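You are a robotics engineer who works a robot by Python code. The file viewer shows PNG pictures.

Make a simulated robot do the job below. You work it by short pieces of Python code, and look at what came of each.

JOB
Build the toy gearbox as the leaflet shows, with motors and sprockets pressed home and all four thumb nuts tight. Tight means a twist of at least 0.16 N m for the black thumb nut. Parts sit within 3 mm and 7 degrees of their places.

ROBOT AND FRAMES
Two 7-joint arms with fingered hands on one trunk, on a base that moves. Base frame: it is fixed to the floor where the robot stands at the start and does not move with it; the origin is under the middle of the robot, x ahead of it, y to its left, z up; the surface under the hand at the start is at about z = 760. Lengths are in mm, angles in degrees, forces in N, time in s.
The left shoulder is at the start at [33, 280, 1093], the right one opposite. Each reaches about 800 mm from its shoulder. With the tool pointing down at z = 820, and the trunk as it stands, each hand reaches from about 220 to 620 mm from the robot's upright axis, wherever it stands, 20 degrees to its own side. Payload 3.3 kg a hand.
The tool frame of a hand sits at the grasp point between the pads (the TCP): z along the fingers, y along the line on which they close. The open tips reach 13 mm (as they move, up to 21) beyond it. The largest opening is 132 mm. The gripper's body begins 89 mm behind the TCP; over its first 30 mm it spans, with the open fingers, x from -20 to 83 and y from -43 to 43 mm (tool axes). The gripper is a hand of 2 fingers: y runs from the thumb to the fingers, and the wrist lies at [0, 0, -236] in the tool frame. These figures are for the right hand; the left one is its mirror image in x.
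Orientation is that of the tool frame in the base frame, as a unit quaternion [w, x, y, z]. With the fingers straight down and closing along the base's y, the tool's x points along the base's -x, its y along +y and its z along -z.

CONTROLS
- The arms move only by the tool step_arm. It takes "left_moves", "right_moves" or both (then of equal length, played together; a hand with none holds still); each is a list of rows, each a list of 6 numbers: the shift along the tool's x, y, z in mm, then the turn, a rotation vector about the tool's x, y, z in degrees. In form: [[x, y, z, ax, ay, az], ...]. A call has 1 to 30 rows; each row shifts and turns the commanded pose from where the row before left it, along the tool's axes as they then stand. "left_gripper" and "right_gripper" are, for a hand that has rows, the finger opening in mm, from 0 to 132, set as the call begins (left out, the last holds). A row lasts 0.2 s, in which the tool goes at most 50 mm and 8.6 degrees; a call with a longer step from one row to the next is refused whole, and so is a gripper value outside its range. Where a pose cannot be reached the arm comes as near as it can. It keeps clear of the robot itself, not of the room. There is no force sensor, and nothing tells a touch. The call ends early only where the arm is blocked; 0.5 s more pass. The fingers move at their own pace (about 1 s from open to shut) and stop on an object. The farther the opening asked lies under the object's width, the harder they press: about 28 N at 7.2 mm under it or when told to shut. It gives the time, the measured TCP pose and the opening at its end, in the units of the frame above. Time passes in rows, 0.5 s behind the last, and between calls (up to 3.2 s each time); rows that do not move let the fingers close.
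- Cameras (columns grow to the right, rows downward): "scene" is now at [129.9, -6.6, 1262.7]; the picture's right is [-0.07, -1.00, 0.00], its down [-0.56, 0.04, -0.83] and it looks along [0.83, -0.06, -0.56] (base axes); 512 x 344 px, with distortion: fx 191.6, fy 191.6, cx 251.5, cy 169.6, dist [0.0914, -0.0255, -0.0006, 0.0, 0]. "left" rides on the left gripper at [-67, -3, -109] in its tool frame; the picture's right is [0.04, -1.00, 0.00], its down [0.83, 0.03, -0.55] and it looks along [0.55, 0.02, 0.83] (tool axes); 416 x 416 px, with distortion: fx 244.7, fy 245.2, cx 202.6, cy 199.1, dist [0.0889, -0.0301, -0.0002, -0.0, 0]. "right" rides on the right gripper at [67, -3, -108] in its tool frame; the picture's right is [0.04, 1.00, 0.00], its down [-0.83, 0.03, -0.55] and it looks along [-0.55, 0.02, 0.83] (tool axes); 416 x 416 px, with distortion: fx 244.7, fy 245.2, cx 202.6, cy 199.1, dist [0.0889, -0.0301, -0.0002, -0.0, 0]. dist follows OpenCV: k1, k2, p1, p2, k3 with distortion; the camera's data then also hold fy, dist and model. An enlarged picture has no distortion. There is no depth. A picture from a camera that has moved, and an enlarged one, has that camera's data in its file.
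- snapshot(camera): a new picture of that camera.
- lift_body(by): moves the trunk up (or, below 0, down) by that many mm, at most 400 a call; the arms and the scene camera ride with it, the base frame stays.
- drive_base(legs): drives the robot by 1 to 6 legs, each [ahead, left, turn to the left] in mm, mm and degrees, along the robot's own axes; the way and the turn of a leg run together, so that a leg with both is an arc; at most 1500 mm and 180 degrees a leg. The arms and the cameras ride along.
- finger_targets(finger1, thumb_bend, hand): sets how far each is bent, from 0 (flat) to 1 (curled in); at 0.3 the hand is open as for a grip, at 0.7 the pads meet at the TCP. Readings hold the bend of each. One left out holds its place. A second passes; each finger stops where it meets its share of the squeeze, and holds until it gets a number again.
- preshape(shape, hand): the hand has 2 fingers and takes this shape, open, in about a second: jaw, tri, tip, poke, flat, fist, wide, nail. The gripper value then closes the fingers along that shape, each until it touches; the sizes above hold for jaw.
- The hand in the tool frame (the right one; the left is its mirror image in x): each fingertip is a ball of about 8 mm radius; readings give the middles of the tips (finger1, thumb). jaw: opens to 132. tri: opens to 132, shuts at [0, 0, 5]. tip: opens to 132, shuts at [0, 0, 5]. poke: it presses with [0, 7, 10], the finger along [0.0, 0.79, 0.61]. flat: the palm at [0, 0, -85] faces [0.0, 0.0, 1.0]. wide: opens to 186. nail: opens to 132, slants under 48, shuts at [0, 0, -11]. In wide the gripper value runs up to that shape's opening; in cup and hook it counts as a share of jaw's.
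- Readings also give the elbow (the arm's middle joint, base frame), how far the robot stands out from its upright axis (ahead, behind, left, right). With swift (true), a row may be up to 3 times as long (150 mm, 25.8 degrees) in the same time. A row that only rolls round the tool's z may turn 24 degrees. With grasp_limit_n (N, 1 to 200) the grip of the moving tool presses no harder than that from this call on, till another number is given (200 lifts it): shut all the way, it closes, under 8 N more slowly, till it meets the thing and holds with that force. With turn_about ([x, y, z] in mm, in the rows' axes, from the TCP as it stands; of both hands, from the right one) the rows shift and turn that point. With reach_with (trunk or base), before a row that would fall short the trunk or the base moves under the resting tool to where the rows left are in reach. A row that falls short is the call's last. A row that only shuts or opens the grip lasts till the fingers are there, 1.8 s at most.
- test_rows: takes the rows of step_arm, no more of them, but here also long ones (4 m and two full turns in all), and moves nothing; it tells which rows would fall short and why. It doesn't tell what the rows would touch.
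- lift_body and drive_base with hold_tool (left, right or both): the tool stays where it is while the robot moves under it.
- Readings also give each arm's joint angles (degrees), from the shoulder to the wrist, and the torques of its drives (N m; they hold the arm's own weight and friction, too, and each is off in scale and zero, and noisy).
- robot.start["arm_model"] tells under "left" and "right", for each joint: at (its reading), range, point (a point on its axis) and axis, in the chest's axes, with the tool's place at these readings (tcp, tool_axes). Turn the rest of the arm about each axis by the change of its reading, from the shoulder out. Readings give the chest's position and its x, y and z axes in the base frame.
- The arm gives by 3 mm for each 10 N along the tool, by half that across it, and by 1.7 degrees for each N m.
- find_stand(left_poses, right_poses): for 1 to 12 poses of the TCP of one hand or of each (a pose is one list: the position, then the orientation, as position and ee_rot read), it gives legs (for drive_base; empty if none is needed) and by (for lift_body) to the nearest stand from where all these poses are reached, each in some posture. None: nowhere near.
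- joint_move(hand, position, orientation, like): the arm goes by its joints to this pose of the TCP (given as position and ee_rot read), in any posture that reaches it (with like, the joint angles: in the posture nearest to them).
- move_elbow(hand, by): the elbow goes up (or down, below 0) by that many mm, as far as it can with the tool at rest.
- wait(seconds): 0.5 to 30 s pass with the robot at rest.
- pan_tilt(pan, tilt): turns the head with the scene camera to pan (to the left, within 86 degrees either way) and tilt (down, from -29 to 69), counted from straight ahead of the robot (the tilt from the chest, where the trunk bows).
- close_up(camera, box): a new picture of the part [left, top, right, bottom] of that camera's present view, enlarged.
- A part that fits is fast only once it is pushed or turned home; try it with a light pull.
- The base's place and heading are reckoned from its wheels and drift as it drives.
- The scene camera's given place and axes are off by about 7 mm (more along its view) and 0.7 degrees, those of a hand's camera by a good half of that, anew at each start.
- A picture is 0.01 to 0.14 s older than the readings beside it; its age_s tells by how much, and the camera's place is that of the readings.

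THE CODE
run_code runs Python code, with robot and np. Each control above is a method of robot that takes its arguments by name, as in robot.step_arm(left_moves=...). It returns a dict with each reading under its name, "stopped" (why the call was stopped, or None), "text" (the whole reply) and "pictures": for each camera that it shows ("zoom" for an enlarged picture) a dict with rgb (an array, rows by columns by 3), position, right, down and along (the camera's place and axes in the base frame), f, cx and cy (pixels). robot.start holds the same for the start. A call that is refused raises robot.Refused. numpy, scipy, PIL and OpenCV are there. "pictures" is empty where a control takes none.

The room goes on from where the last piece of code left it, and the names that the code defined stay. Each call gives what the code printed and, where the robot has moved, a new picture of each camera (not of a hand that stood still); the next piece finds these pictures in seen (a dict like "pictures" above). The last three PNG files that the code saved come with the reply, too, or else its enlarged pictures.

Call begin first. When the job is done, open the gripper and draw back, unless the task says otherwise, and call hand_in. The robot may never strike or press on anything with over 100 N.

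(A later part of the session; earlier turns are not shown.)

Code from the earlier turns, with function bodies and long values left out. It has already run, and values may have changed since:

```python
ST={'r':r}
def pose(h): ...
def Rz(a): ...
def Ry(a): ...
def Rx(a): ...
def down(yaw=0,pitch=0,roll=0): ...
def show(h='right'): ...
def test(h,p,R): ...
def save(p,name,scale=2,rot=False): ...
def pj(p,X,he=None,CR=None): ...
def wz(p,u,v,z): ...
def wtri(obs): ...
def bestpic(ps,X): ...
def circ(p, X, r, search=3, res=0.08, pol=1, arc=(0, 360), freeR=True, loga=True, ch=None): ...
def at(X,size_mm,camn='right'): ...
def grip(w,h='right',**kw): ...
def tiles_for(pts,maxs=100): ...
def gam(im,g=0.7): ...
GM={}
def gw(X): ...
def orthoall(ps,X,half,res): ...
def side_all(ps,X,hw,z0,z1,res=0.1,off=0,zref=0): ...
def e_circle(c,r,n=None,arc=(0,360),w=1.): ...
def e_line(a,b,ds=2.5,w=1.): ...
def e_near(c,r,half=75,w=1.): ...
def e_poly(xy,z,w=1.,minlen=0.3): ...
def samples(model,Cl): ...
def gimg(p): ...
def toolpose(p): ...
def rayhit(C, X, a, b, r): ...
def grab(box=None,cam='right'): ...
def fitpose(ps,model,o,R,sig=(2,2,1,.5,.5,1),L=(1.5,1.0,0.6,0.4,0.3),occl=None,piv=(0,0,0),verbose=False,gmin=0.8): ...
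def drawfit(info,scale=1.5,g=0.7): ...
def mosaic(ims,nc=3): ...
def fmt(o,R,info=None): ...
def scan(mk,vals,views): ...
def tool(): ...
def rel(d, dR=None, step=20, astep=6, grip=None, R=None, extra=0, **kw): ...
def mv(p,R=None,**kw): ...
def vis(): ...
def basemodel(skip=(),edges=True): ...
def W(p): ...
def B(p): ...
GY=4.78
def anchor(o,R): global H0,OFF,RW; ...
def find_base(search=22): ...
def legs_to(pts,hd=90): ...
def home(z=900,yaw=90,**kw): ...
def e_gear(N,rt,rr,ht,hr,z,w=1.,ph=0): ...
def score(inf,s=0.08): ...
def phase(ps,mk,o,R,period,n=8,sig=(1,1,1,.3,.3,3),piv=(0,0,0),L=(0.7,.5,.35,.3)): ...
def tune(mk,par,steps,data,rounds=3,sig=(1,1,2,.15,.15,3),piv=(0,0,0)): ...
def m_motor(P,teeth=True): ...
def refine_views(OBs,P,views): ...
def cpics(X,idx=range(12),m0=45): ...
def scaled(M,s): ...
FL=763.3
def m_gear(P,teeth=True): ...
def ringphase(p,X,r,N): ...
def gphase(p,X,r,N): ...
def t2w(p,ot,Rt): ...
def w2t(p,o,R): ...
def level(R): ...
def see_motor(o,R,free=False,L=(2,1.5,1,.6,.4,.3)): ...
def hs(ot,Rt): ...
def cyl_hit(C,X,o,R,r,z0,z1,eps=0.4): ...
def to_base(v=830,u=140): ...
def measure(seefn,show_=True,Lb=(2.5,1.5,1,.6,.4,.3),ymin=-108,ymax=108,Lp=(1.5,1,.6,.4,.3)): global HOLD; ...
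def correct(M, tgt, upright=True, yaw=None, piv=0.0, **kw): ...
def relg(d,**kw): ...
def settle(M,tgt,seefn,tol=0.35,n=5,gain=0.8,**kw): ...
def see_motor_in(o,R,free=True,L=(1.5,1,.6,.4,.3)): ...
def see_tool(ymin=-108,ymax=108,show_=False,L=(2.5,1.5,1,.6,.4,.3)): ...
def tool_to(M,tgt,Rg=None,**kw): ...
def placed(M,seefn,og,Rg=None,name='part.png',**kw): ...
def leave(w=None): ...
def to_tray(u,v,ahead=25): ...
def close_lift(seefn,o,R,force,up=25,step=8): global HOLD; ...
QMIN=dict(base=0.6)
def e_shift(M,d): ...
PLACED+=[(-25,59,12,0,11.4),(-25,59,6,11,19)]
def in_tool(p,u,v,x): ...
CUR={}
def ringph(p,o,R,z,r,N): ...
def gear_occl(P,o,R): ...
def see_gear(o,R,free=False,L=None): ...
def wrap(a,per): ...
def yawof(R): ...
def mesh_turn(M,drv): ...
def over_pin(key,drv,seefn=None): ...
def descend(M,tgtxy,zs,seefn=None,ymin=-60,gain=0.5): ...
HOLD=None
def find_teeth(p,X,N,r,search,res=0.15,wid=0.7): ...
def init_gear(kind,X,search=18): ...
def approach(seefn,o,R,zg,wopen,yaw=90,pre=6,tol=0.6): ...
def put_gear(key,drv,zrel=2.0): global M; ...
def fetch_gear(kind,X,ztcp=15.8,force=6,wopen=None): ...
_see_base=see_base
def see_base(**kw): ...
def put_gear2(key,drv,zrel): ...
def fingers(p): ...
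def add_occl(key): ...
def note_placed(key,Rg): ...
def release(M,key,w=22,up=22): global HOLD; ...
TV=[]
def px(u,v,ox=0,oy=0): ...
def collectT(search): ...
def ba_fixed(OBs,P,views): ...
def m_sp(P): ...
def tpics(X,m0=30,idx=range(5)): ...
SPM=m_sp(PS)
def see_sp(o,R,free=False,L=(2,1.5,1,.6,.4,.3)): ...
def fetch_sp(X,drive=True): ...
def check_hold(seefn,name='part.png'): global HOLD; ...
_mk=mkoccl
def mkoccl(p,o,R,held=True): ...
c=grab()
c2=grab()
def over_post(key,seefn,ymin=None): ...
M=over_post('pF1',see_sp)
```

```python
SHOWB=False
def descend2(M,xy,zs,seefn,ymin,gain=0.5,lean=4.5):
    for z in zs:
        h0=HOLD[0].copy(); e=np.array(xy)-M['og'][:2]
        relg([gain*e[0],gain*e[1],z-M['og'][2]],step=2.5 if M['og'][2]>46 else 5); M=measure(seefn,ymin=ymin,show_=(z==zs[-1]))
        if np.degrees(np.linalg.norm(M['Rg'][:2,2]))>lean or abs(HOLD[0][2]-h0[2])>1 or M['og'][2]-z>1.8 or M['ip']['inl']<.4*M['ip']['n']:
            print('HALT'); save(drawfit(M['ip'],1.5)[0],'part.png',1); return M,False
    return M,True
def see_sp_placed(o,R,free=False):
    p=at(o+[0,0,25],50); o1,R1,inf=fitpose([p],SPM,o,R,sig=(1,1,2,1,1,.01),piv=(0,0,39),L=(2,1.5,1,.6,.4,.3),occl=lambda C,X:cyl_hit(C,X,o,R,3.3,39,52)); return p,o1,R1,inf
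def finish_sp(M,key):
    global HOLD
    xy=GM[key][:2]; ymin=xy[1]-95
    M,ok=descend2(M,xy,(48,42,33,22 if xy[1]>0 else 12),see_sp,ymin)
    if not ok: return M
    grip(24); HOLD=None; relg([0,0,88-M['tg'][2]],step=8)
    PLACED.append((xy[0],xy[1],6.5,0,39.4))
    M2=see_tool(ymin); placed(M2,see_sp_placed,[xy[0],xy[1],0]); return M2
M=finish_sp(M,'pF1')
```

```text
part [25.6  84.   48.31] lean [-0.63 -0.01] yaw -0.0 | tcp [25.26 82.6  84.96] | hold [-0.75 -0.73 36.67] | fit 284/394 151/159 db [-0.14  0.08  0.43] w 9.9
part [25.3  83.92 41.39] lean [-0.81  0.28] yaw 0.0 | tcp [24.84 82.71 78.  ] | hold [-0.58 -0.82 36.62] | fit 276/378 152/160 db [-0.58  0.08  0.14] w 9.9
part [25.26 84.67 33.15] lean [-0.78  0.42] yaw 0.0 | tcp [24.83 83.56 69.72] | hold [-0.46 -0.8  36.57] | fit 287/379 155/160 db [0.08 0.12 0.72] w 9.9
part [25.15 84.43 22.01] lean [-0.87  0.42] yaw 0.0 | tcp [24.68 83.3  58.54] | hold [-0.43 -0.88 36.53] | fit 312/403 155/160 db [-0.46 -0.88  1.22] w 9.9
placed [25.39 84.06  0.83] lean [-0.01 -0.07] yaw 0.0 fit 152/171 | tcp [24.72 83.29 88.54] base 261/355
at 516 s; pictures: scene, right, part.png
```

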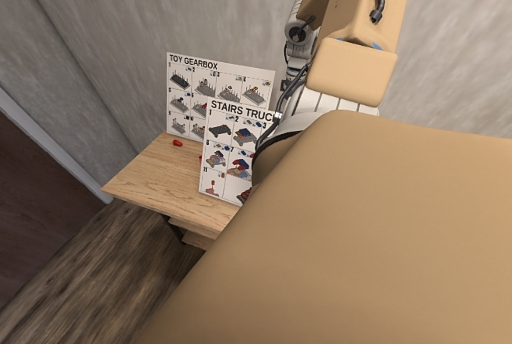

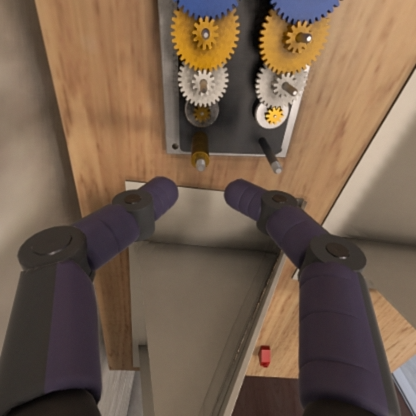

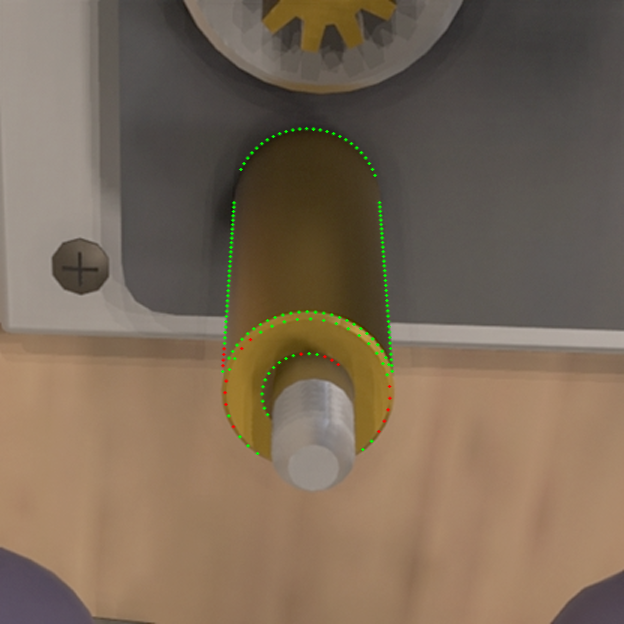

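```python
def do_spacer(X,key):
    global M
    leave(); fetch_sp(X)
    rel([0,0,20],step=5); rel([0,0,45]); to_base(v=842 if GM[key][1]>0 else 780)
    M=over_post(key,see_sp)
    assert np.linalg.norm(M['og'][:2]-GM[key][:2])<0.7
    M=finish_sp(M,key)
do_spacer((585,221),'pN1')
```

```text
rob (array([-89.54, 190.82]), np.float64(89.95591703047663))
right p [587.31 204.94 900.21] yaw,pitch,roll [89.9   0.09  0.21] w 24.7 j [24.5, 135.8, -86.5, 100.8, -29.6, 32.3, -14.2] elb [ 413.  147. 1329.] t 522.7
found [586.24 224.16 802.7 ] 3.4018315733724065 1.0
o [586.35 223.12 764.46] yaw -0.00 tilt(x,y) -0.02 0.02 n 195/198 rms 0.040 sd [0.03 0.22 0.47 0.1  0.08 0.01]
  err [-0.58  0.08 -4.22] 193/198
  err [ 0.07  0.94 -0.58] 194/198
  err [ 0.09 -0.31 -0.21] 196/198
  w 9.7 [[0.6, 12.3, 5.3], [0.5, -11.6, 5.4]]
  in tool [-0.61 -0.4  37.78] lean(x,y) -0.87 0.84 155/157
  in tool [-0.53 -0.51 37.75] lean(x,y) -0.91 1.16 158/158 9.2
rob (array([141.01, 843.45]), np.float64(89.75591703047664))
o [820.48 895.97 790.51] yaw 4.83 tilt(x,y) 0.08 0.00 n 323/421 rms 0.068 sd [0.03 0.04 0.1  0.04 0.05 0.02]
anchor shift [-0.02  2.27  1.41] 0.05
(array([140.98, 841.83]), np.float64(89.70150860420372))
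right p [818.73 852.5  899.4 ] yaw,pitch,roll [89.7   0.17 -0.19] w 9.2 j [24.8, 136.5, -86.7, 102.0, -29.3, 31.6, -14.0] elb [ 646.  791. 1330.] t 538.0
part [-23.38  85.48  68.99] lean [-1.09  1.27] yaw 0.0 | tcp [-23.98  84.95 106.7 ] | hold [-0.64 -0.63 37.71] | fit 243/309 150/157 db [ 1.46 -1.18 -0.13] w 9.1
part [-26.04  83.85  61.05] lean [-0.13  0.26] yaw -0.1 | tcp [-26.    82.66  98.72] | hold [-0.59 -0.64 37.67] | fit 247/310 151/157 db [-0.28 -1.52  0.29] w 9.1
part [-25.09  83.06  54.95] lean [-0.13  0.2 ] yaw -0.0 | tcp [-25.06  81.85  92.58] | hold [-0.57 -0.63 37.64] | fit 196/254 151/157 db [ 0.17 -1.02 -1.83] w 9.1
part [-24.93  83.74  53.24] lean [-0.15  0.26] yaw 0.0 | tcp [-24.91  82.6   90.84] | hold [-0.55 -0.65 37.61] | fit 235/297 151/157 db [-0.   -1.3  -0.96] w 9.1
part [-25.42  83.89  48.2 ] lean [-0.09  0.17] yaw 0.0 | tcp [-25.37  82.69  85.76] | hold [-0.55 -0.65 37.57] | fit 380/463 149/157 db [ 0.33 -1.06  0.21] w 9.1
part [-24.55  83.71  42.23] lean [-0.05 -0.6 ] yaw 0.0 | tcp [-24.47  82.05  79.76] | hold [-1.05 -0.57 37.55] | fit 353/439 150/156 db [ 1.25 -0.51 -0.65] w 9.1
part [-25.42  83.95  32.66] lean [-0.3  -1.23] yaw 0.0 | tcp [-25.51  81.9   70.14] | hold [-1.43 -0.75 37.51] | fit 309/381 149/156 db [ 0.38  0.25 -0.32] w 9.1
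part [-24.44  84.23  22.04] lean [-0.22  0.15] yaw 0.0 | tcp [-24.5   83.04  59.51] | hold [-0.54 -0.68 37.48] | fit 304/371 149/157 db [ 0.21 -0.24 -1.07] w 9.1
placed [-25.53  83.35   0.73] lean [ 0.05 -0.01] yaw -0.0 fit 154/174 | tcp [-24.39  82.49  89.01] base 358/431
at 548 s; pictures: scene, right, left, pick.png, part.png
```

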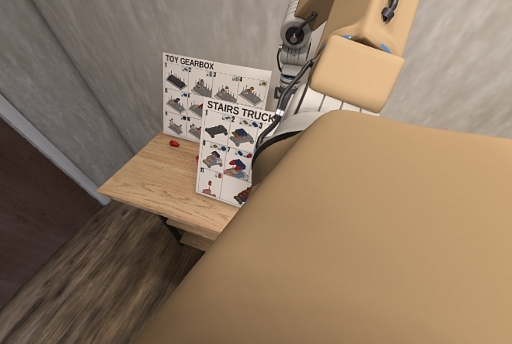

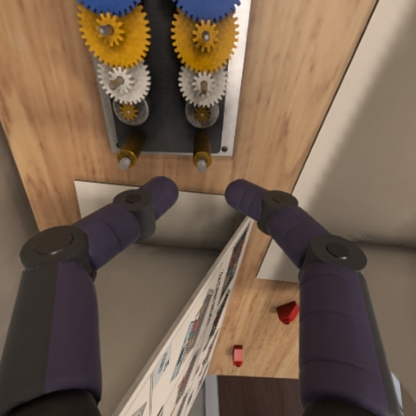

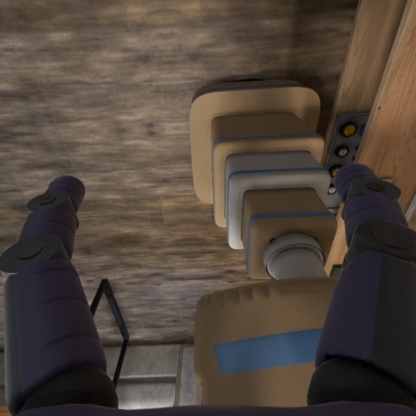

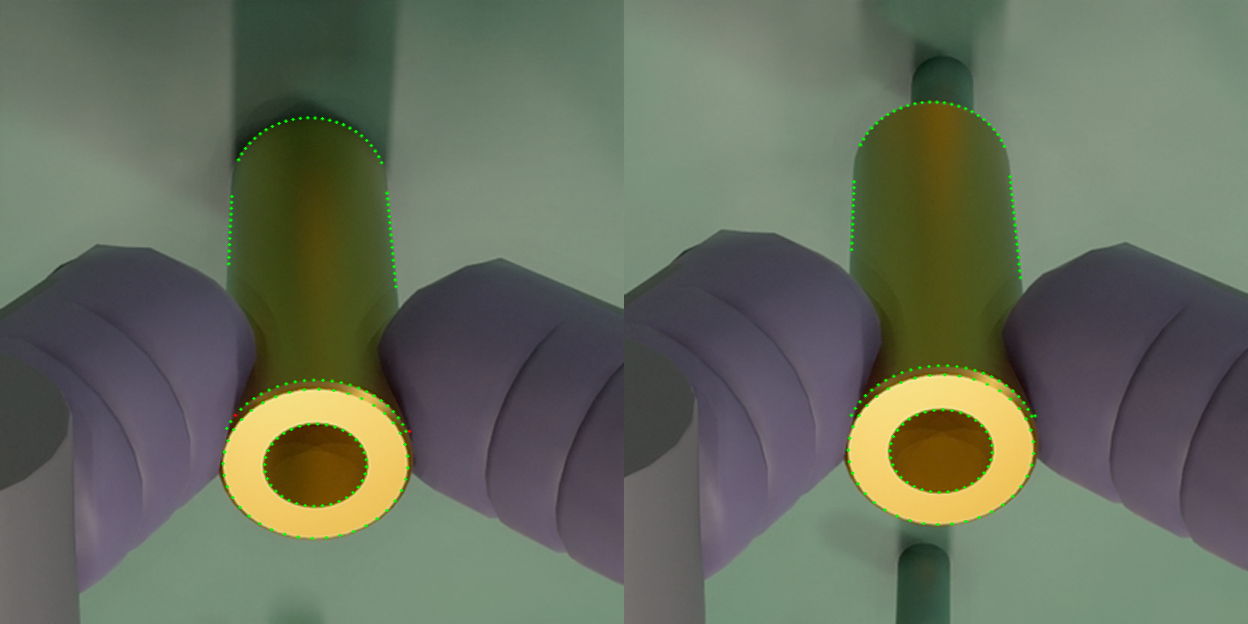

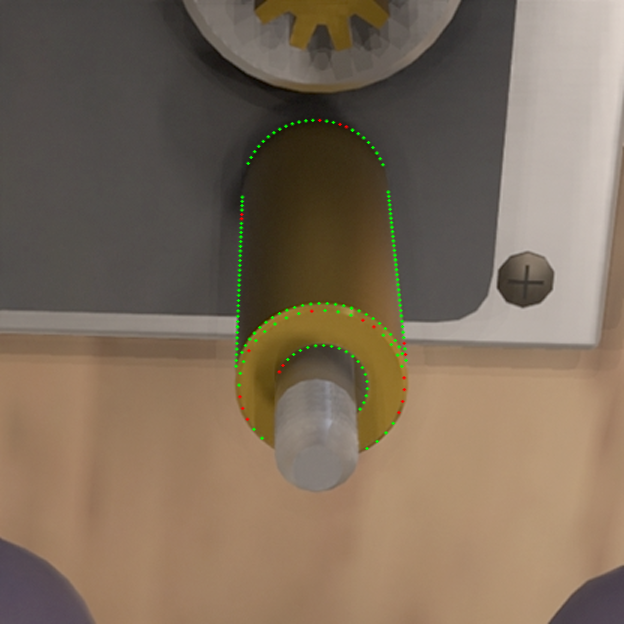

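```python
def see_base(**kw):
    kw['show_']=kw.get('show_',False) and SHOWB; kw['ymin']=max(kw.get('ymin',-108),-110)
    return _see_base(**kw)
do_spacer((585,168),'pF0')
```

```text
rob (array([-91.77, 141.51]), np.float64(90.20150860420372))
right p [576.18 159.17 900.8 ] yaw,pitch,roll [90.31  0.3   0.13] w 23.9 j [25.4, 137.0, -86.3, 103.1, -30.1, 31.3, -14.0] elb [ 407.   93. 1333.] t 555.4
found [585.83 165.69 802.7 ] 3.3768469131050476 1.0
o [586.2  166.08 763.39] yaw 0.00 tilt(x,y) 0.02 0.03 n 196/198 rms 0.044 sd [0.03 0.23 0.49 0.1  0.08 0.01]
  err [ 0.02  0.7  -6.25] 198/198
  err [ 0.71 -0.16  1.09] 197/198
  err [ 0.51 -0.54  0.87] 195/198
  err [-1.08  0.34 -0.62] 197/198
  w 8.9 [[-0.6, 10.7, 4.2], [0.0, -12.8, 2.8]]
  in tool [-0.23  0.62 37.86] lean(x,y) -2.42 -2.32 148/158
  in tool [-0.6  -0.24 37.86] lean(x,y) -1.84 -0.43 154/159 8.7
rob (array([133.79, 782.1 ]), np.float64(90.10150860420373))
o [817.75 890.47 788.55] yaw 5.13 tilt(x,y) -0.08 -0.00 n 361/594 rms 0.078 sd [0.04 0.06 0.15 0.04 0.04 0.02]
anchor shift [-2.75 -3.23 -0.55] 0.35
(array([135.9 , 789.46]), np.float64(89.7556823267159))
right p [815.61 803.13 899.55] yaw,pitch,roll [89.61 -0.23  0.34] w 8.7 j [24.6, 135.6, -86.4, 100.6, -30.0, 32.5, -14.3] elb [ 642.  748. 1326.] t 570.6
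part [ 25.3  -84.21  69.62] lean [-0.22  2.25] yaw -0.1 | tcp [ 24.73 -84.77 107.43] | hold [-0.55 -0.55 37.81] | fit 336/553 133/157 db [-0.    0.95 -0.76] w 8.7
part [ 24.59 -83.56  60.62] lean [0.03 0.03] yaw -0.1 | tcp [ 24.11 -85.57  98.33] | hold [-0.49 -0.59 37.76] | fit 342/539 139/157 db [ 1.12  0.16 -0.03] w 8.7
part [ 25.54 -84.32  55.08] lean [-0.05  0.04] yaw -0.1 | tcp [ 25.05 -86.3   92.74] | hold [-0.48 -0.59 37.71] | fit 396/571 140/158 db [-1.33  0.88 -0.01] w 8.7
part [ 24.8  -83.38  53.41] lean [-0.07  0.05] yaw -0.1 | tcp [ 24.27 -85.32  91.02] | hold [-0.45 -0.62 37.66] | fit 413/572 139/159 db [-0.16 -0.54 -0.11] w 8.7
part [ 25.59 -84.07  52.9 ] lean [-0.11  0.05] yaw -0.1 | tcp [ 25.05 -86.    90.46] | hold [-0.43 -0.6  37.61] | fit 417/590 142/159 db [1.02 0.78 0.63] w 8.7
part [ 24.67 -83.76  53.23] lean [-0.13  0.  ] yaw -0.1 | tcp [ 24.12 -85.67  90.75] | hold [-0.42 -0.63 37.57] | fit 413/594 145/159 db [1.13 0.15 0.95] w 8.7
part [ 25.1  -83.31  47.46] lean [-0.11 -0.06] yaw -0.1 | tcp [ 24.54 -85.25  84.94] | hold [-0.42 -0.64 37.52] | fit 425/610 146/159 db [1.18 0.62 0.4 ] w 8.7
part [ 25.54 -84.22  42.93] lean [-0.21 -0.11] yaw -0.1 | tcp [ 24.94 -86.17  80.36] | hold [-0.43 -0.69 37.48] | fit 372/531 143/159 db [ 0.94  0.78 -1.46] w 8.7
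part [ 24.92 -84.52  32.94] lean [-0.21 -0.22] yaw -0.1 | tcp [ 24.3  -86.51  70.35] | hold [-0.52 -0.73 37.45] | fit 433/626 141/159 db [ 0.9   0.11 -0.89] w 8.7
part [ 25.04 -83.74  11.64] lean [-0.32 -0.04] yaw -0.1 | tcp [ 24.35 -85.67  49.02] | hold [-0.41 -0.76 37.42] | fit 464/691 147/160 db [1.38 1.28 0.24] w 8.7
placed [ 24.47 -84.42   0.23] lean [ 0.03 -0.03] yaw 0.0 fit 160/173 | tcp [ 23.26 -86.42  88.54] base 424/626
at 582 s; pictures: scene, right, left, pick.png, part.png
```

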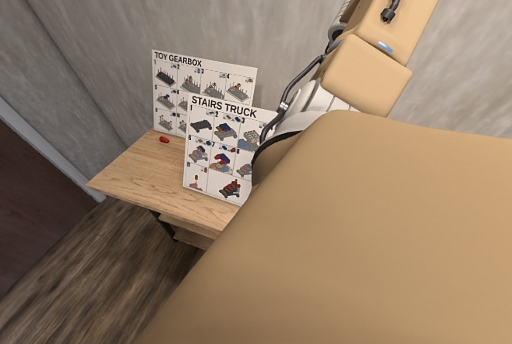

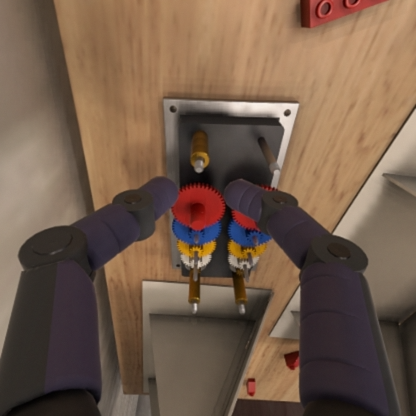

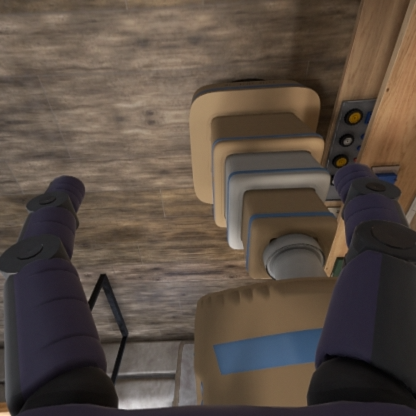

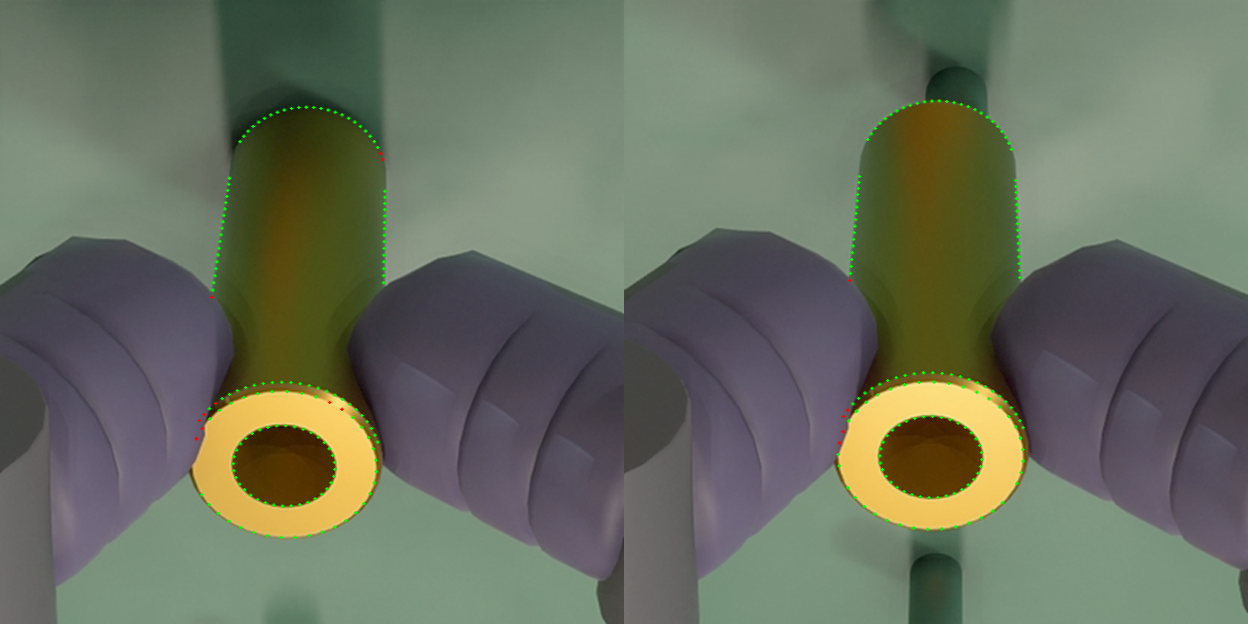

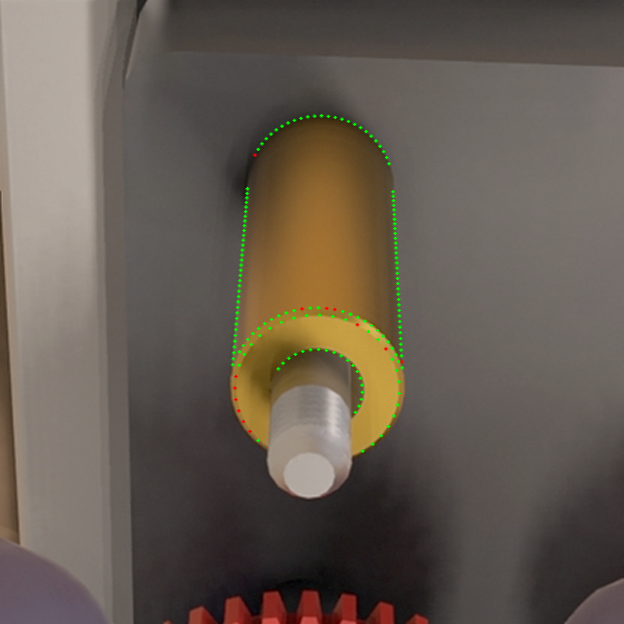

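```python
QMIN['base']=0.55
do_spacer((586,112),'pN0')
```

```text
rob (array([-86.99,  97.06]), np.float64(89.7556823267159))
right p [586.32 106.91 896.65] yaw,pitch,roll [89.71  0.02 -0.26] w 25.7 j [25.2, 136.3, -86.9, 102.3, -29.5, 31.1, -14.1] elb [ 413.   46. 1328.] t 588.2
found [587.27 121.14 802.7 ] 3.3980315740332827 1.0
o [587.56 120.03 763.55] yaw 0.00 tilt(x,y) 0.02 0.04 n 195/198 rms 0.047 sd [0.03 0.23 0.49 0.1  0.08 0.01]
  err [-1.31  0.84 -5.21] 193/198
  err [0.17 0.18 0.56] 195/198
  err [ 0.64  0.07 -0.04] 194/198
  err [ 0.95  0.35 -0.12] 193/198
  w 11.0 [[0.0, 11.7, 4.3], [0.7, -12.0, 3.7]]
  in tool [-0.7   0.02 37.7 ] lean(x,y) -1.67 -0.03 152/156
  in tool [-0.73  0.14 37.65] lean(x,y) -1.57 -0.23 156/157 11.0
rob (array([142.15, 779.41]), np.float64(89.65568232671589))
o [818.96 896.77 788.96] yaw 4.99 tilt(x,y) 0.07 0.11 n 399/611 rms 0.076 sd [0.05 0.06 0.14 0.03 0.05 0.02]
anchor shift [-1.54  3.07 -0.14] 0.21
(array([143.25, 778.88]), np.float64(89.44107502951101))
right p [823.93 790.5  899.69] yaw,pitch,roll [89.54 -0.32  0.13] w 10.4 j [24.0, 135.6, -85.8, 100.8, -30.0, 32.3, -14.0] elb [ 648.  731. 1330.] t 604.0
part [-25.14 -83.61  70.25] lean [-1.72  2.04] yaw 0.3 | tcp [-26.12 -84.16 107.83] | hold [-0.49 -0.92 37.58] | fit 304/494 135/159 db [ 2.64 -0.26 -0.01] w 10.1
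part [-24.49 -84.46  60.15] lean [0.21 0.33] yaw 0.2 | tcp [-24.19 -86.16  97.66] | hold [-0.42 -0.91 37.54] | fit 348/513 135/159 db [ 2.83 -0.19  0.14] w 10.1
part [-24.2  -83.92  55.4 ] lean [0.14 0.35] yaw 0.2 | tcp [-23.94 -85.58  92.87] | hold [-0.41 -0.91 37.5 ] | fit 331/477 138/159 db [ 1.36 -0.29 -0.35] w 10.1
part [-25.6  -83.93  52.74] lean [0.14 0.24] yaw 0.2 | tcp [-25.34 -85.65  90.17] | hold [-0.45 -0.89 37.46] | fit 341/481 139/159 db [ 1.84 -1.43  0.52] w 10.1
part [-25.12 -83.72  53.38] lean [0.12 0.29] yaw 0.2 | tcp [-24.88 -85.38  90.77] | hold [-0.41 -0.89 37.42] | fit 342/473 137/159 db [ 2.14 -0.72 -0.58] w 10.1
part [-24.48 -84.21  48.12] lean [0.16 0.32] yaw 0.2 | tcp [-24.22 -85.83  85.47] | hold [-0.41 -0.9  37.37] | fit 332/496 137/160 db [ 1.59 -0.1   1.16] w 10.1
part [-25.1  -83.51  42.19] lean [0.11 1.33] yaw 0.2 | tcp [-24.89 -84.49  79.5 ] | hold [ 0.25 -0.92 37.31] | fit 324/481 144/161 db [ 1.39 -0.29 -0.47] w 10.1
part [-24.71 -84.14  32.48] lean [0.81 1.13] yaw 0.2 | tcp [-24.05 -85.23  69.76] | hold [ 0.17 -0.5  37.3 ] | fit 295/454 140/160 db [ 0.61 -0.58 -1.84] w 10.1
part [-24.98 -83.36  12.23] lean [ 0.12 -0.1 ] yaw 0.2 | tcp [-24.8 -85.1  49.5] | hold [-0.5  -0.93 37.3 ] | fit 310/484 146/160 db [ 1.22 -0.63 -0.98] w 10.1
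placed [-25.21 -83.91   0.83] lean [-0.01 -0.1 ] yaw -0.0 fit 164/170 | tcp [-24.25 -84.32  87.41] base 382/558
at 614 s; pictures: scene, right, left, pick.png, part.png
```

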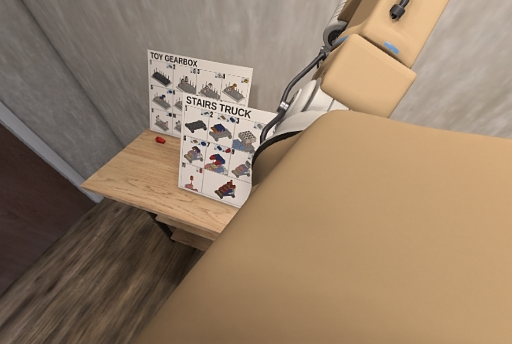

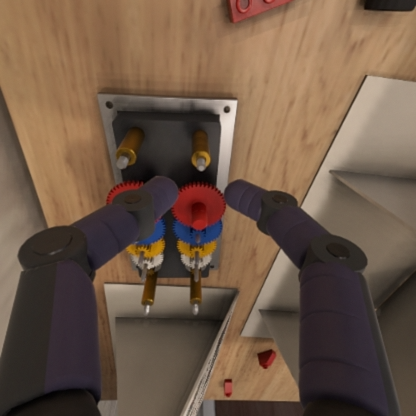

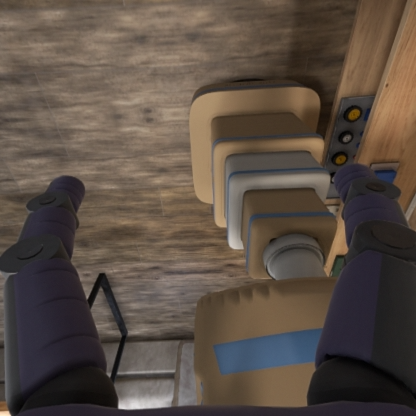

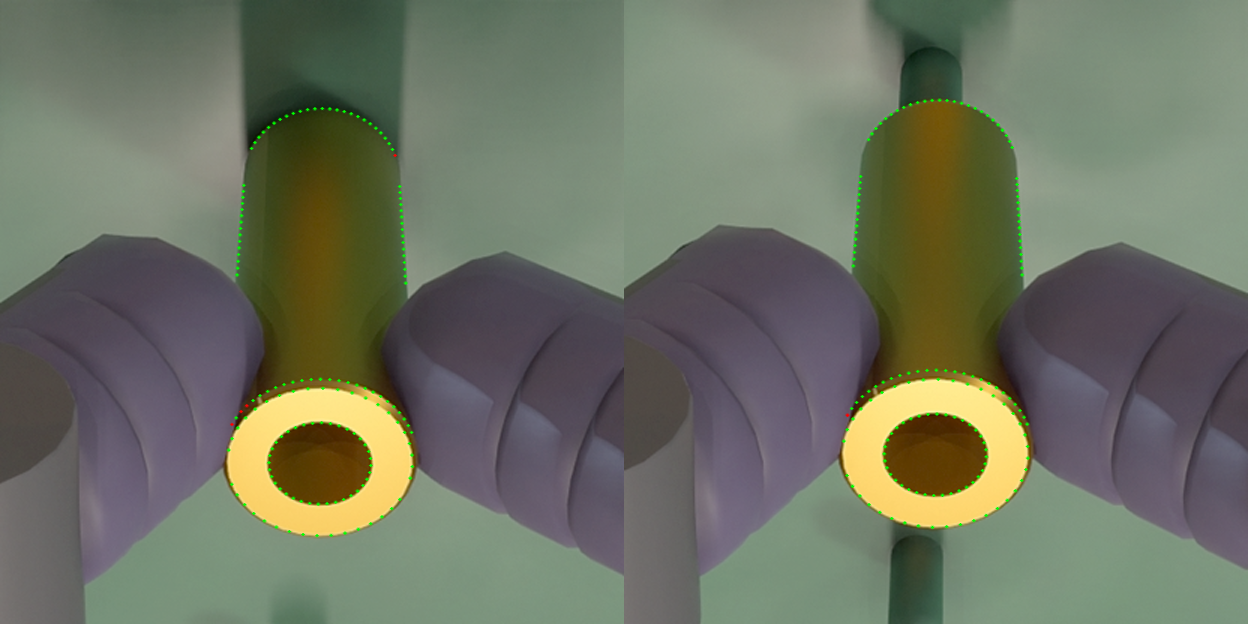

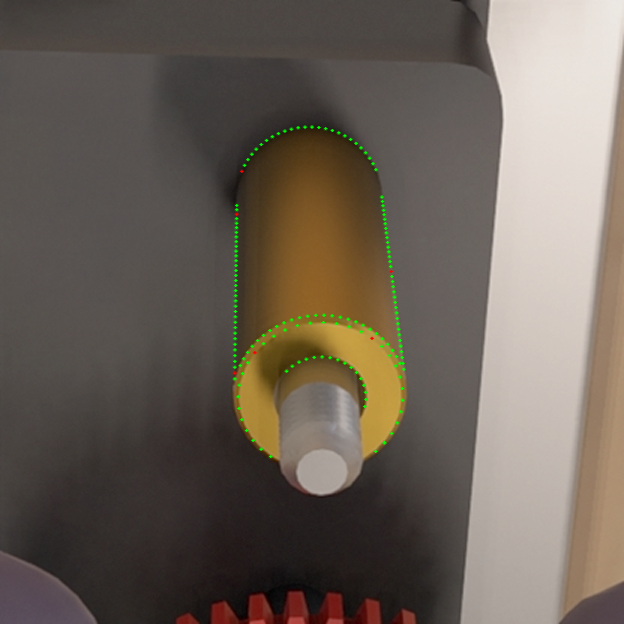

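```python
def m_cov(P,handle=True):
    M=[]; t=P['t']
    for z,w in ((t,1.),(0,.6)):
        for x in (25,-25):
            for y,r in ((84,P['rp']),(-84,P['rp']),(-39,P['rb']),(-12,P['rs']),(15,P['rs']),(39,P['rs'])): M.append(e_circle([x,y,z],r,int(10+r*4),w=w))
        M+=[e_line([s*P['hx'],-88,z],[s*P['hx'],88,z],4,w) for s in (1,-1)]+[e_line([-30,s*P['hy'],z],[30,s*P['hy'],z],3,w) for s in (1,-1)]
    return M
XC=np.array([520+(514.5-591)*.22,290-(545-591)*.22,FL+6])
ps=[p for i in (0,1,2,3) for p in TV[i][1:] if min(pj(p,XC+[0,y,0]).min() for y in (0,))>-500 and any((0<pj(p,XC+[x,y,0])).all() and (pj(p,XC+[x,y,0])<415).all() for x in (-30,0,30) for y in (-90,-45,0,45,90))]
print(len(ps),XC)
obs=[]
for i in (0,1,2):
    p,m=bestpic(TV[i][1:],XC+[25,-84,3]); print(circ(p,XC+[25,-84,3],3.5,4,pol=0))
PC=dict(t=3,rp=3.5,rb=6.6,rs=2.5,hx=38,hy=96)
best=None
for dz in (-2,0,2,4):
    o_,R_,inf=fitpose(ps,m_cov(PC),XC+[0,0,dz],Rz(180.2),sig=(2,2,2,.1,.1,.5),L=(2,1.5,1,.6,.4,.3),gmin=.4); print(fmt(o_,R_,inf),score(inf))
    if best is None or score(inf)>best[0]: best=(score(inf),o_,R_)
data=[[ps,best[1],level(best[2])]]
PC=tune(m_cov,PC,dict(t=.15,rp=.06,rb=.06,rs=.06,hx=.15,hy=.15),data,rounds=2,sig=(1,1,1,.1,.1,.2)); print(fmt(*data[0][1:]))
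CO=data[0][1:]
o_,R_,inf=fitpose(ps,m_cov(PC),*CO,sig=(1,1,1,.1,.1,.2),L=(.4,.3),gmin=.4); print(fmt(o_,R_,inf))
ims=drawfit(inf,1.2); save(mosaic(ims[4:10],3),'a.png',1)
save(np.hstack([gam(orthoall(TV[i][1:],o_+[0,-3,PC['t']+dz],36,0.12)) for i,dz in ((1,14),(2,14))]),'b.png',1)
```

```text
15 [503.17 300.12 769.3 ]
(array([528.55, 215.85, 772.3 ]), np.float64(3.5397036616360613), 0.9444444444444444)
(array([528.14, 216.18, 772.3 ]), np.float64(3.316195992559398), 0.8194444444444444)
(array([529.08, 216.07, 772.3 ]), np.float64(3.5607459290580947), 0.9027777777777778)
o [502.91 300.22 767.85] yaw -179.88 tilt(x,y) -0.06 -0.06 n 1328/3507 rms 0.079 sd [0.02 0.03 0.04 0.03 0.05 0.02] 746.7874994580469
o [502.91 300.23 767.85] yaw -179.88 tilt(x,y) -0.06 -0.06 n 1321/3507 rms 0.079 sd [0.02 0.03 0.04 0.03 0.05 0.02] 746.1788418527767
o [502.95 300.18 771.87] yaw -179.86 tilt(x,y) -0.07 -0.06 n 1622/3509 rms 0.079 sd [0.02 0.02 0.03 0.02 0.04 0.02] 907.9169954432874
o [502.96 300.17 771.88] yaw -179.86 tilt(x,y) -0.07 -0.06 n 1619/3509 rms 0.079 sd [0.02 0.02 0.03 0.02 0.04 0.02] 908.8320940387921
{'t': 3.825, 'rp': 3.5, 'rb': 6.63, 'rs': 2.56, 'hx': 38.075, 'hy': 96.15} 0.398
o [502.92 300.23 771.16] yaw -179.87 tilt(x,y) 0.00 0.00
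o [502.91 300.25 770.93] yaw -179.88 tilt(x,y) -0.06 -0.05 n 2494/3514 rms 0.075 sd [0.02 0.02 0.03 0.02 0.04 0.01]
at 614 s; pictures: a.png, b.png
```

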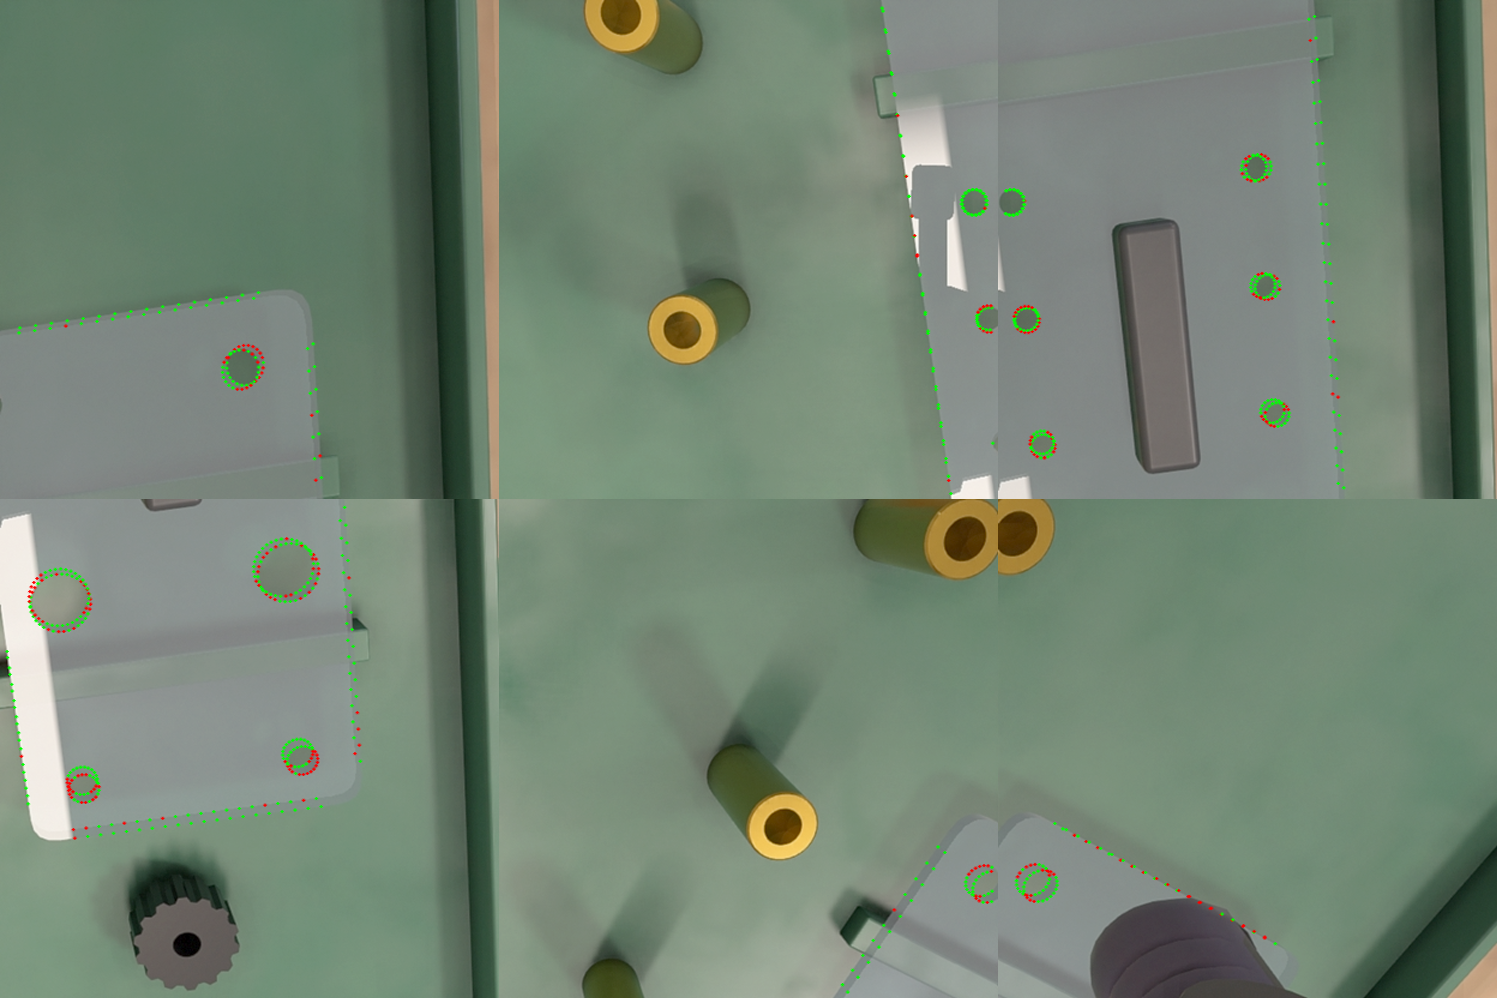

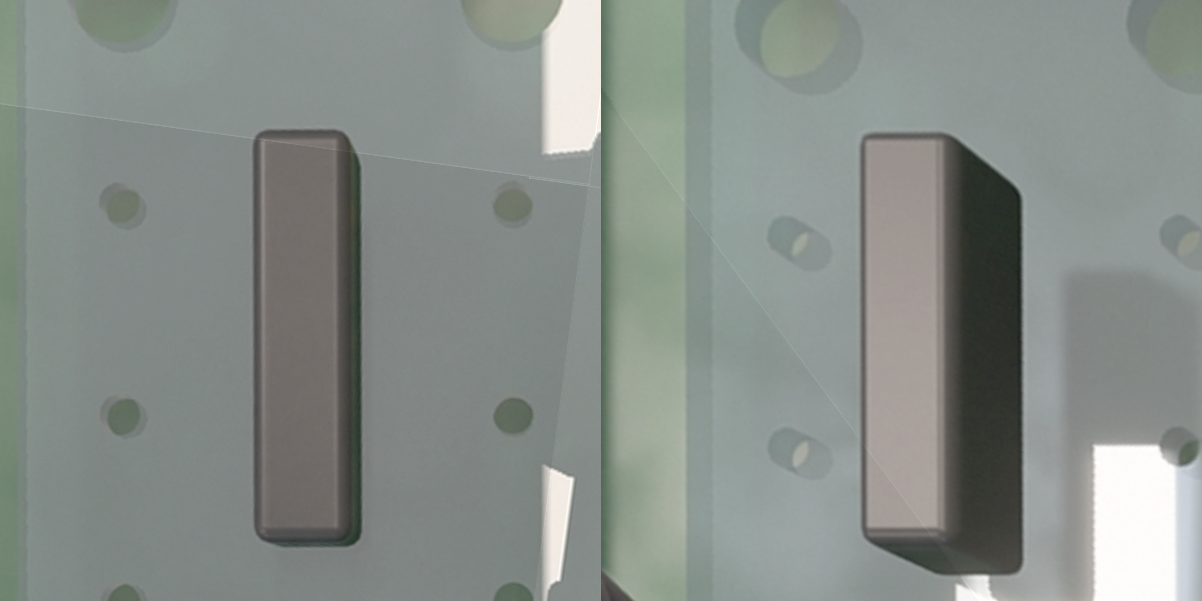

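```python
PC.update(t=4.0,hx=38.0,hy=96.0)
COV=m_cov(PC)
leave()
c=to_tray(503,303,ahead=-45)
mv([505,303,880],down(90),grip=30); show()
mv([505,303,880],down(0),astep=7); show()
mv([505,303,880],down(-60),astep=7); show()
print(test('right',pose('right')[0],down(-90)))
```

```text
rob (array([-169.56,  348.5 ]), np.float64(90.241075029511))
right p [506.05 366.38 899.19] yaw,pitch,roll [90.37  0.06 -0.15] w 25.4 j [24.9, 136.4, -86.9, 102.1, -29.2, 31.4, -14.1] elb [ 333.  305. 1329.] t 620.1
right p [505.23 302.39 880.19] yaw,pitch,roll [89.9   0.11 -0.04] w 31.0 j [31.1, 137.2, -101.1, 100.5, -24.3, 30.4, -21.3] elb [ 330.  280. 1321.] t 621.3
right p [506.86 303.03 880.59] yaw,pitch,roll [-0.2  -0.11 -0.04] w 31.0 j [45.8, 137.6, -95.8, 98.0, -45.6, 26.9, 60.1] elb [ 329.  240. 1290.] t 624.2
right p [504.16 304.85 880.19] yaw,pitch,roll [-59.93  -0.09   0.07] w 31.0 j [55.9, 138.0, -92.7, 96.9, -58.1, 22.7, 115.1] elb [ 328.  217. 1266.] t 626.5
every row is in reach
right fingertips at the last pose, as now bent (base frame): [[592.0, -187.0, 875.0], [559.0, -154.0, 876.0]]
at 626 s; pictures: scene, right, left, 3315_zoom.png, 3317_zoom.png, 3319_zoom.png
```

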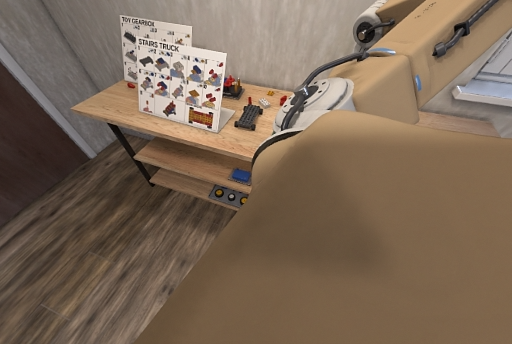

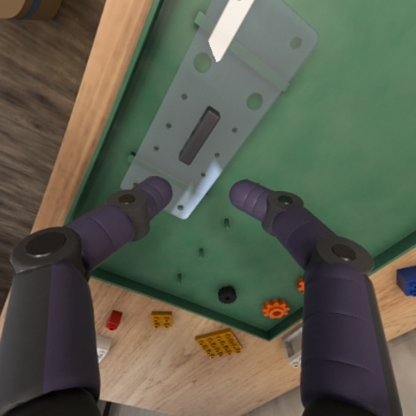

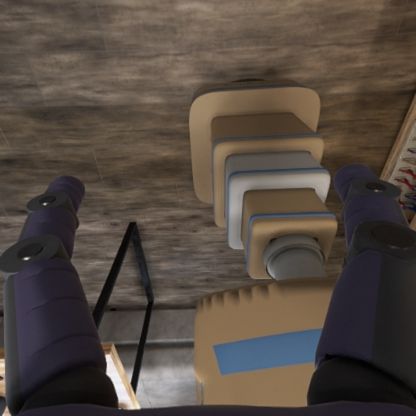

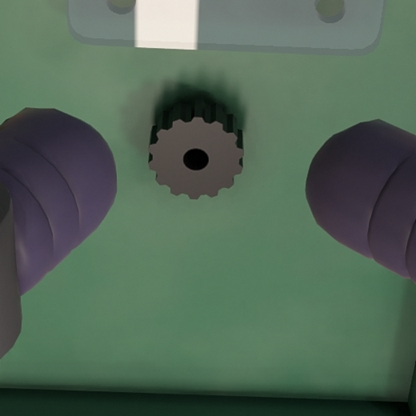

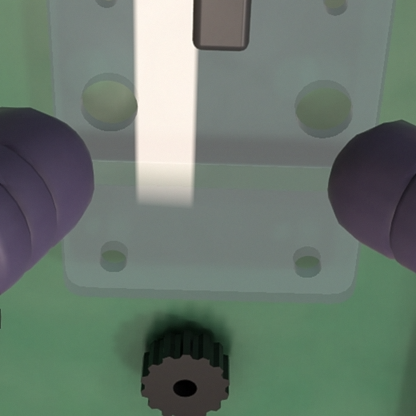

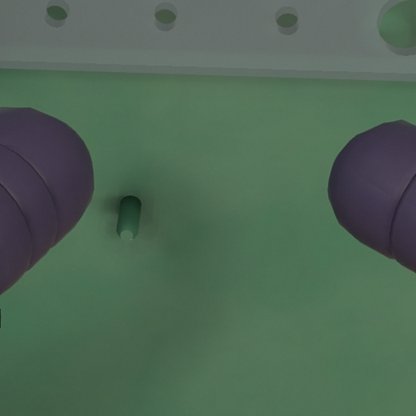

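```python
def box_hit(C,X,o,R,lo3,hi3):
    c=(C-o)@R; x=(X-o)@R; d=x-c; lo=np.zeros(len(x)); hi=1.-0.5/np.linalg.norm(d,axis=1)
    for k in range(3):
        with np.errstate(divide='ignore',invalid='ignore'): t1=(lo3[k]-c[k])/d[:,k];t2=(hi3[k]-c[k])/d[:,k]
        lo=np.maximum(lo,np.minimum(t1,t2));hi=np.minimum(hi,np.maximum(t1,t2))
    return hi>lo
def see_cov(o,R,free=False,L=(2,1.5,1,.6,.4,.3),maxs=110):
    pts=o+np.array([[x,y,2] for x in (-39,39) for y in np.linspace(-97,97,12)])@R.T
    c=grab(); uv=pj(c,pts); ps=tiles_for(pts[uv[:,1]>-40],maxs)[1:]; piv=np.array([0,1,14.]); t=3 if free else .15
    oc=lambda C,X: box_hit(C,X,o,R,(-6.5,-18.5,4),(6.5,32.5,18.3)); best=None
    starts=[(0,0,0,0)]+[(0,0,0,a) for a in (.7,-.7)]+[(0,0,z,0) for z in (1.5,-1.5)]+([(a,0,0,0) for a in (1,-1,2,-2,3.5,-3.5)]+[(0,a,0,0) for a in (2,-2)]+[(0,0,0,a) for a in (1.5,-1.5,3,-3)] if free else [])
    for tx,ty,dz,a in starts:
        Rs=R@Rx(tx)@Ry(ty)@Rz(a); os_=o+R@piv-Rs@piv+[0,0,dz]
        o1,R1,inf=fitpose(ps,COV,os_,Rs,sig=(2,2,1,t,t,2),piv=piv,L=L,occl=oc,gmin=.4); sc=score(inf)/inf['n']
        if best is None or sc>best[0]: best=(sc,o1,R1,inf)
        if best[0]>.42: break
    inf=best[3]; inf['sc']=best[0]; CUR['inf']=inf
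    return (ps[0],)+best[1:]
def showcov(name='cov.png',s=1.1): save(mosaic(drawfit(CUR['inf'],s),3),name,1)
mv([505,303,880],down(-90),astep=7); show()
P2=[]
for x in (25,-25):
    X=np.array([503+x,303+39,774.7]); Xo,rr,q=circ(at(X,60),X,6.63,14,res=0.15,pol=0); print(Xo,rr,q); P2.append(Xo)
d=P2[1]-P2[0]; assert abs(np.linalg.norm(d)-50)<2
R_=Rz(np.degrees(np.arctan2(d[1],d[0]))); o_=(P2[0]+P2[1])/2-R_@[0,-39,4]
p,o_,R_,inf=see_cov(o_,R_); print(fmt(o_,R_,inf),inf['sc'])
mv(o_+R_@[0,1,40],down(yawof(R_)+90),step=15); show()
p,o_,R_,inf=see_cov(o_,R_); print(fmt(o_,R_,inf),inf['sc']); showcov()
```

```text
right p [502.41 301.8  877.39] yaw,pitch,roll [-89.89  -0.06   0.15] w 31.0 j [60.8, 138.3, -91.7, 96.6, -63.6, 20.0, 143.0] elb [ 330.  206. 1255.] t 627.9
[528.5 347.  774.7] 6.568173464736781 0.9722222222222222
[478.92 346.84 774.7 ] 6.421482676003072 0.7916666666666666
o [503.83 307.72 772.21] yaw -179.99 tilt(x,y) 0.02 0.02 n 692/792 rms 0.053 sd [0.04 0.04 0.11 0.06 0.1  0.03] 0.48662586268992114
right p [503.64 307.89 813.59] yaw,pitch,roll [-89.74  -0.06   0.15] w 31.0 j [68.4, 132.6, -103.9, 94.0, -57.0, 13.6, 143.6] elb [ 348.  211. 1219.] t 629.4
o [503.98 307.2  772.  ] yaw -180.00 tilt(x,y) 0.04 0.03 n 662/726 rms 0.053 sd [0.04 0.04 0.08 0.04 0.09 0.03] 0.533609595892034
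at 629 s; pictures: scene, right, cov.png
```

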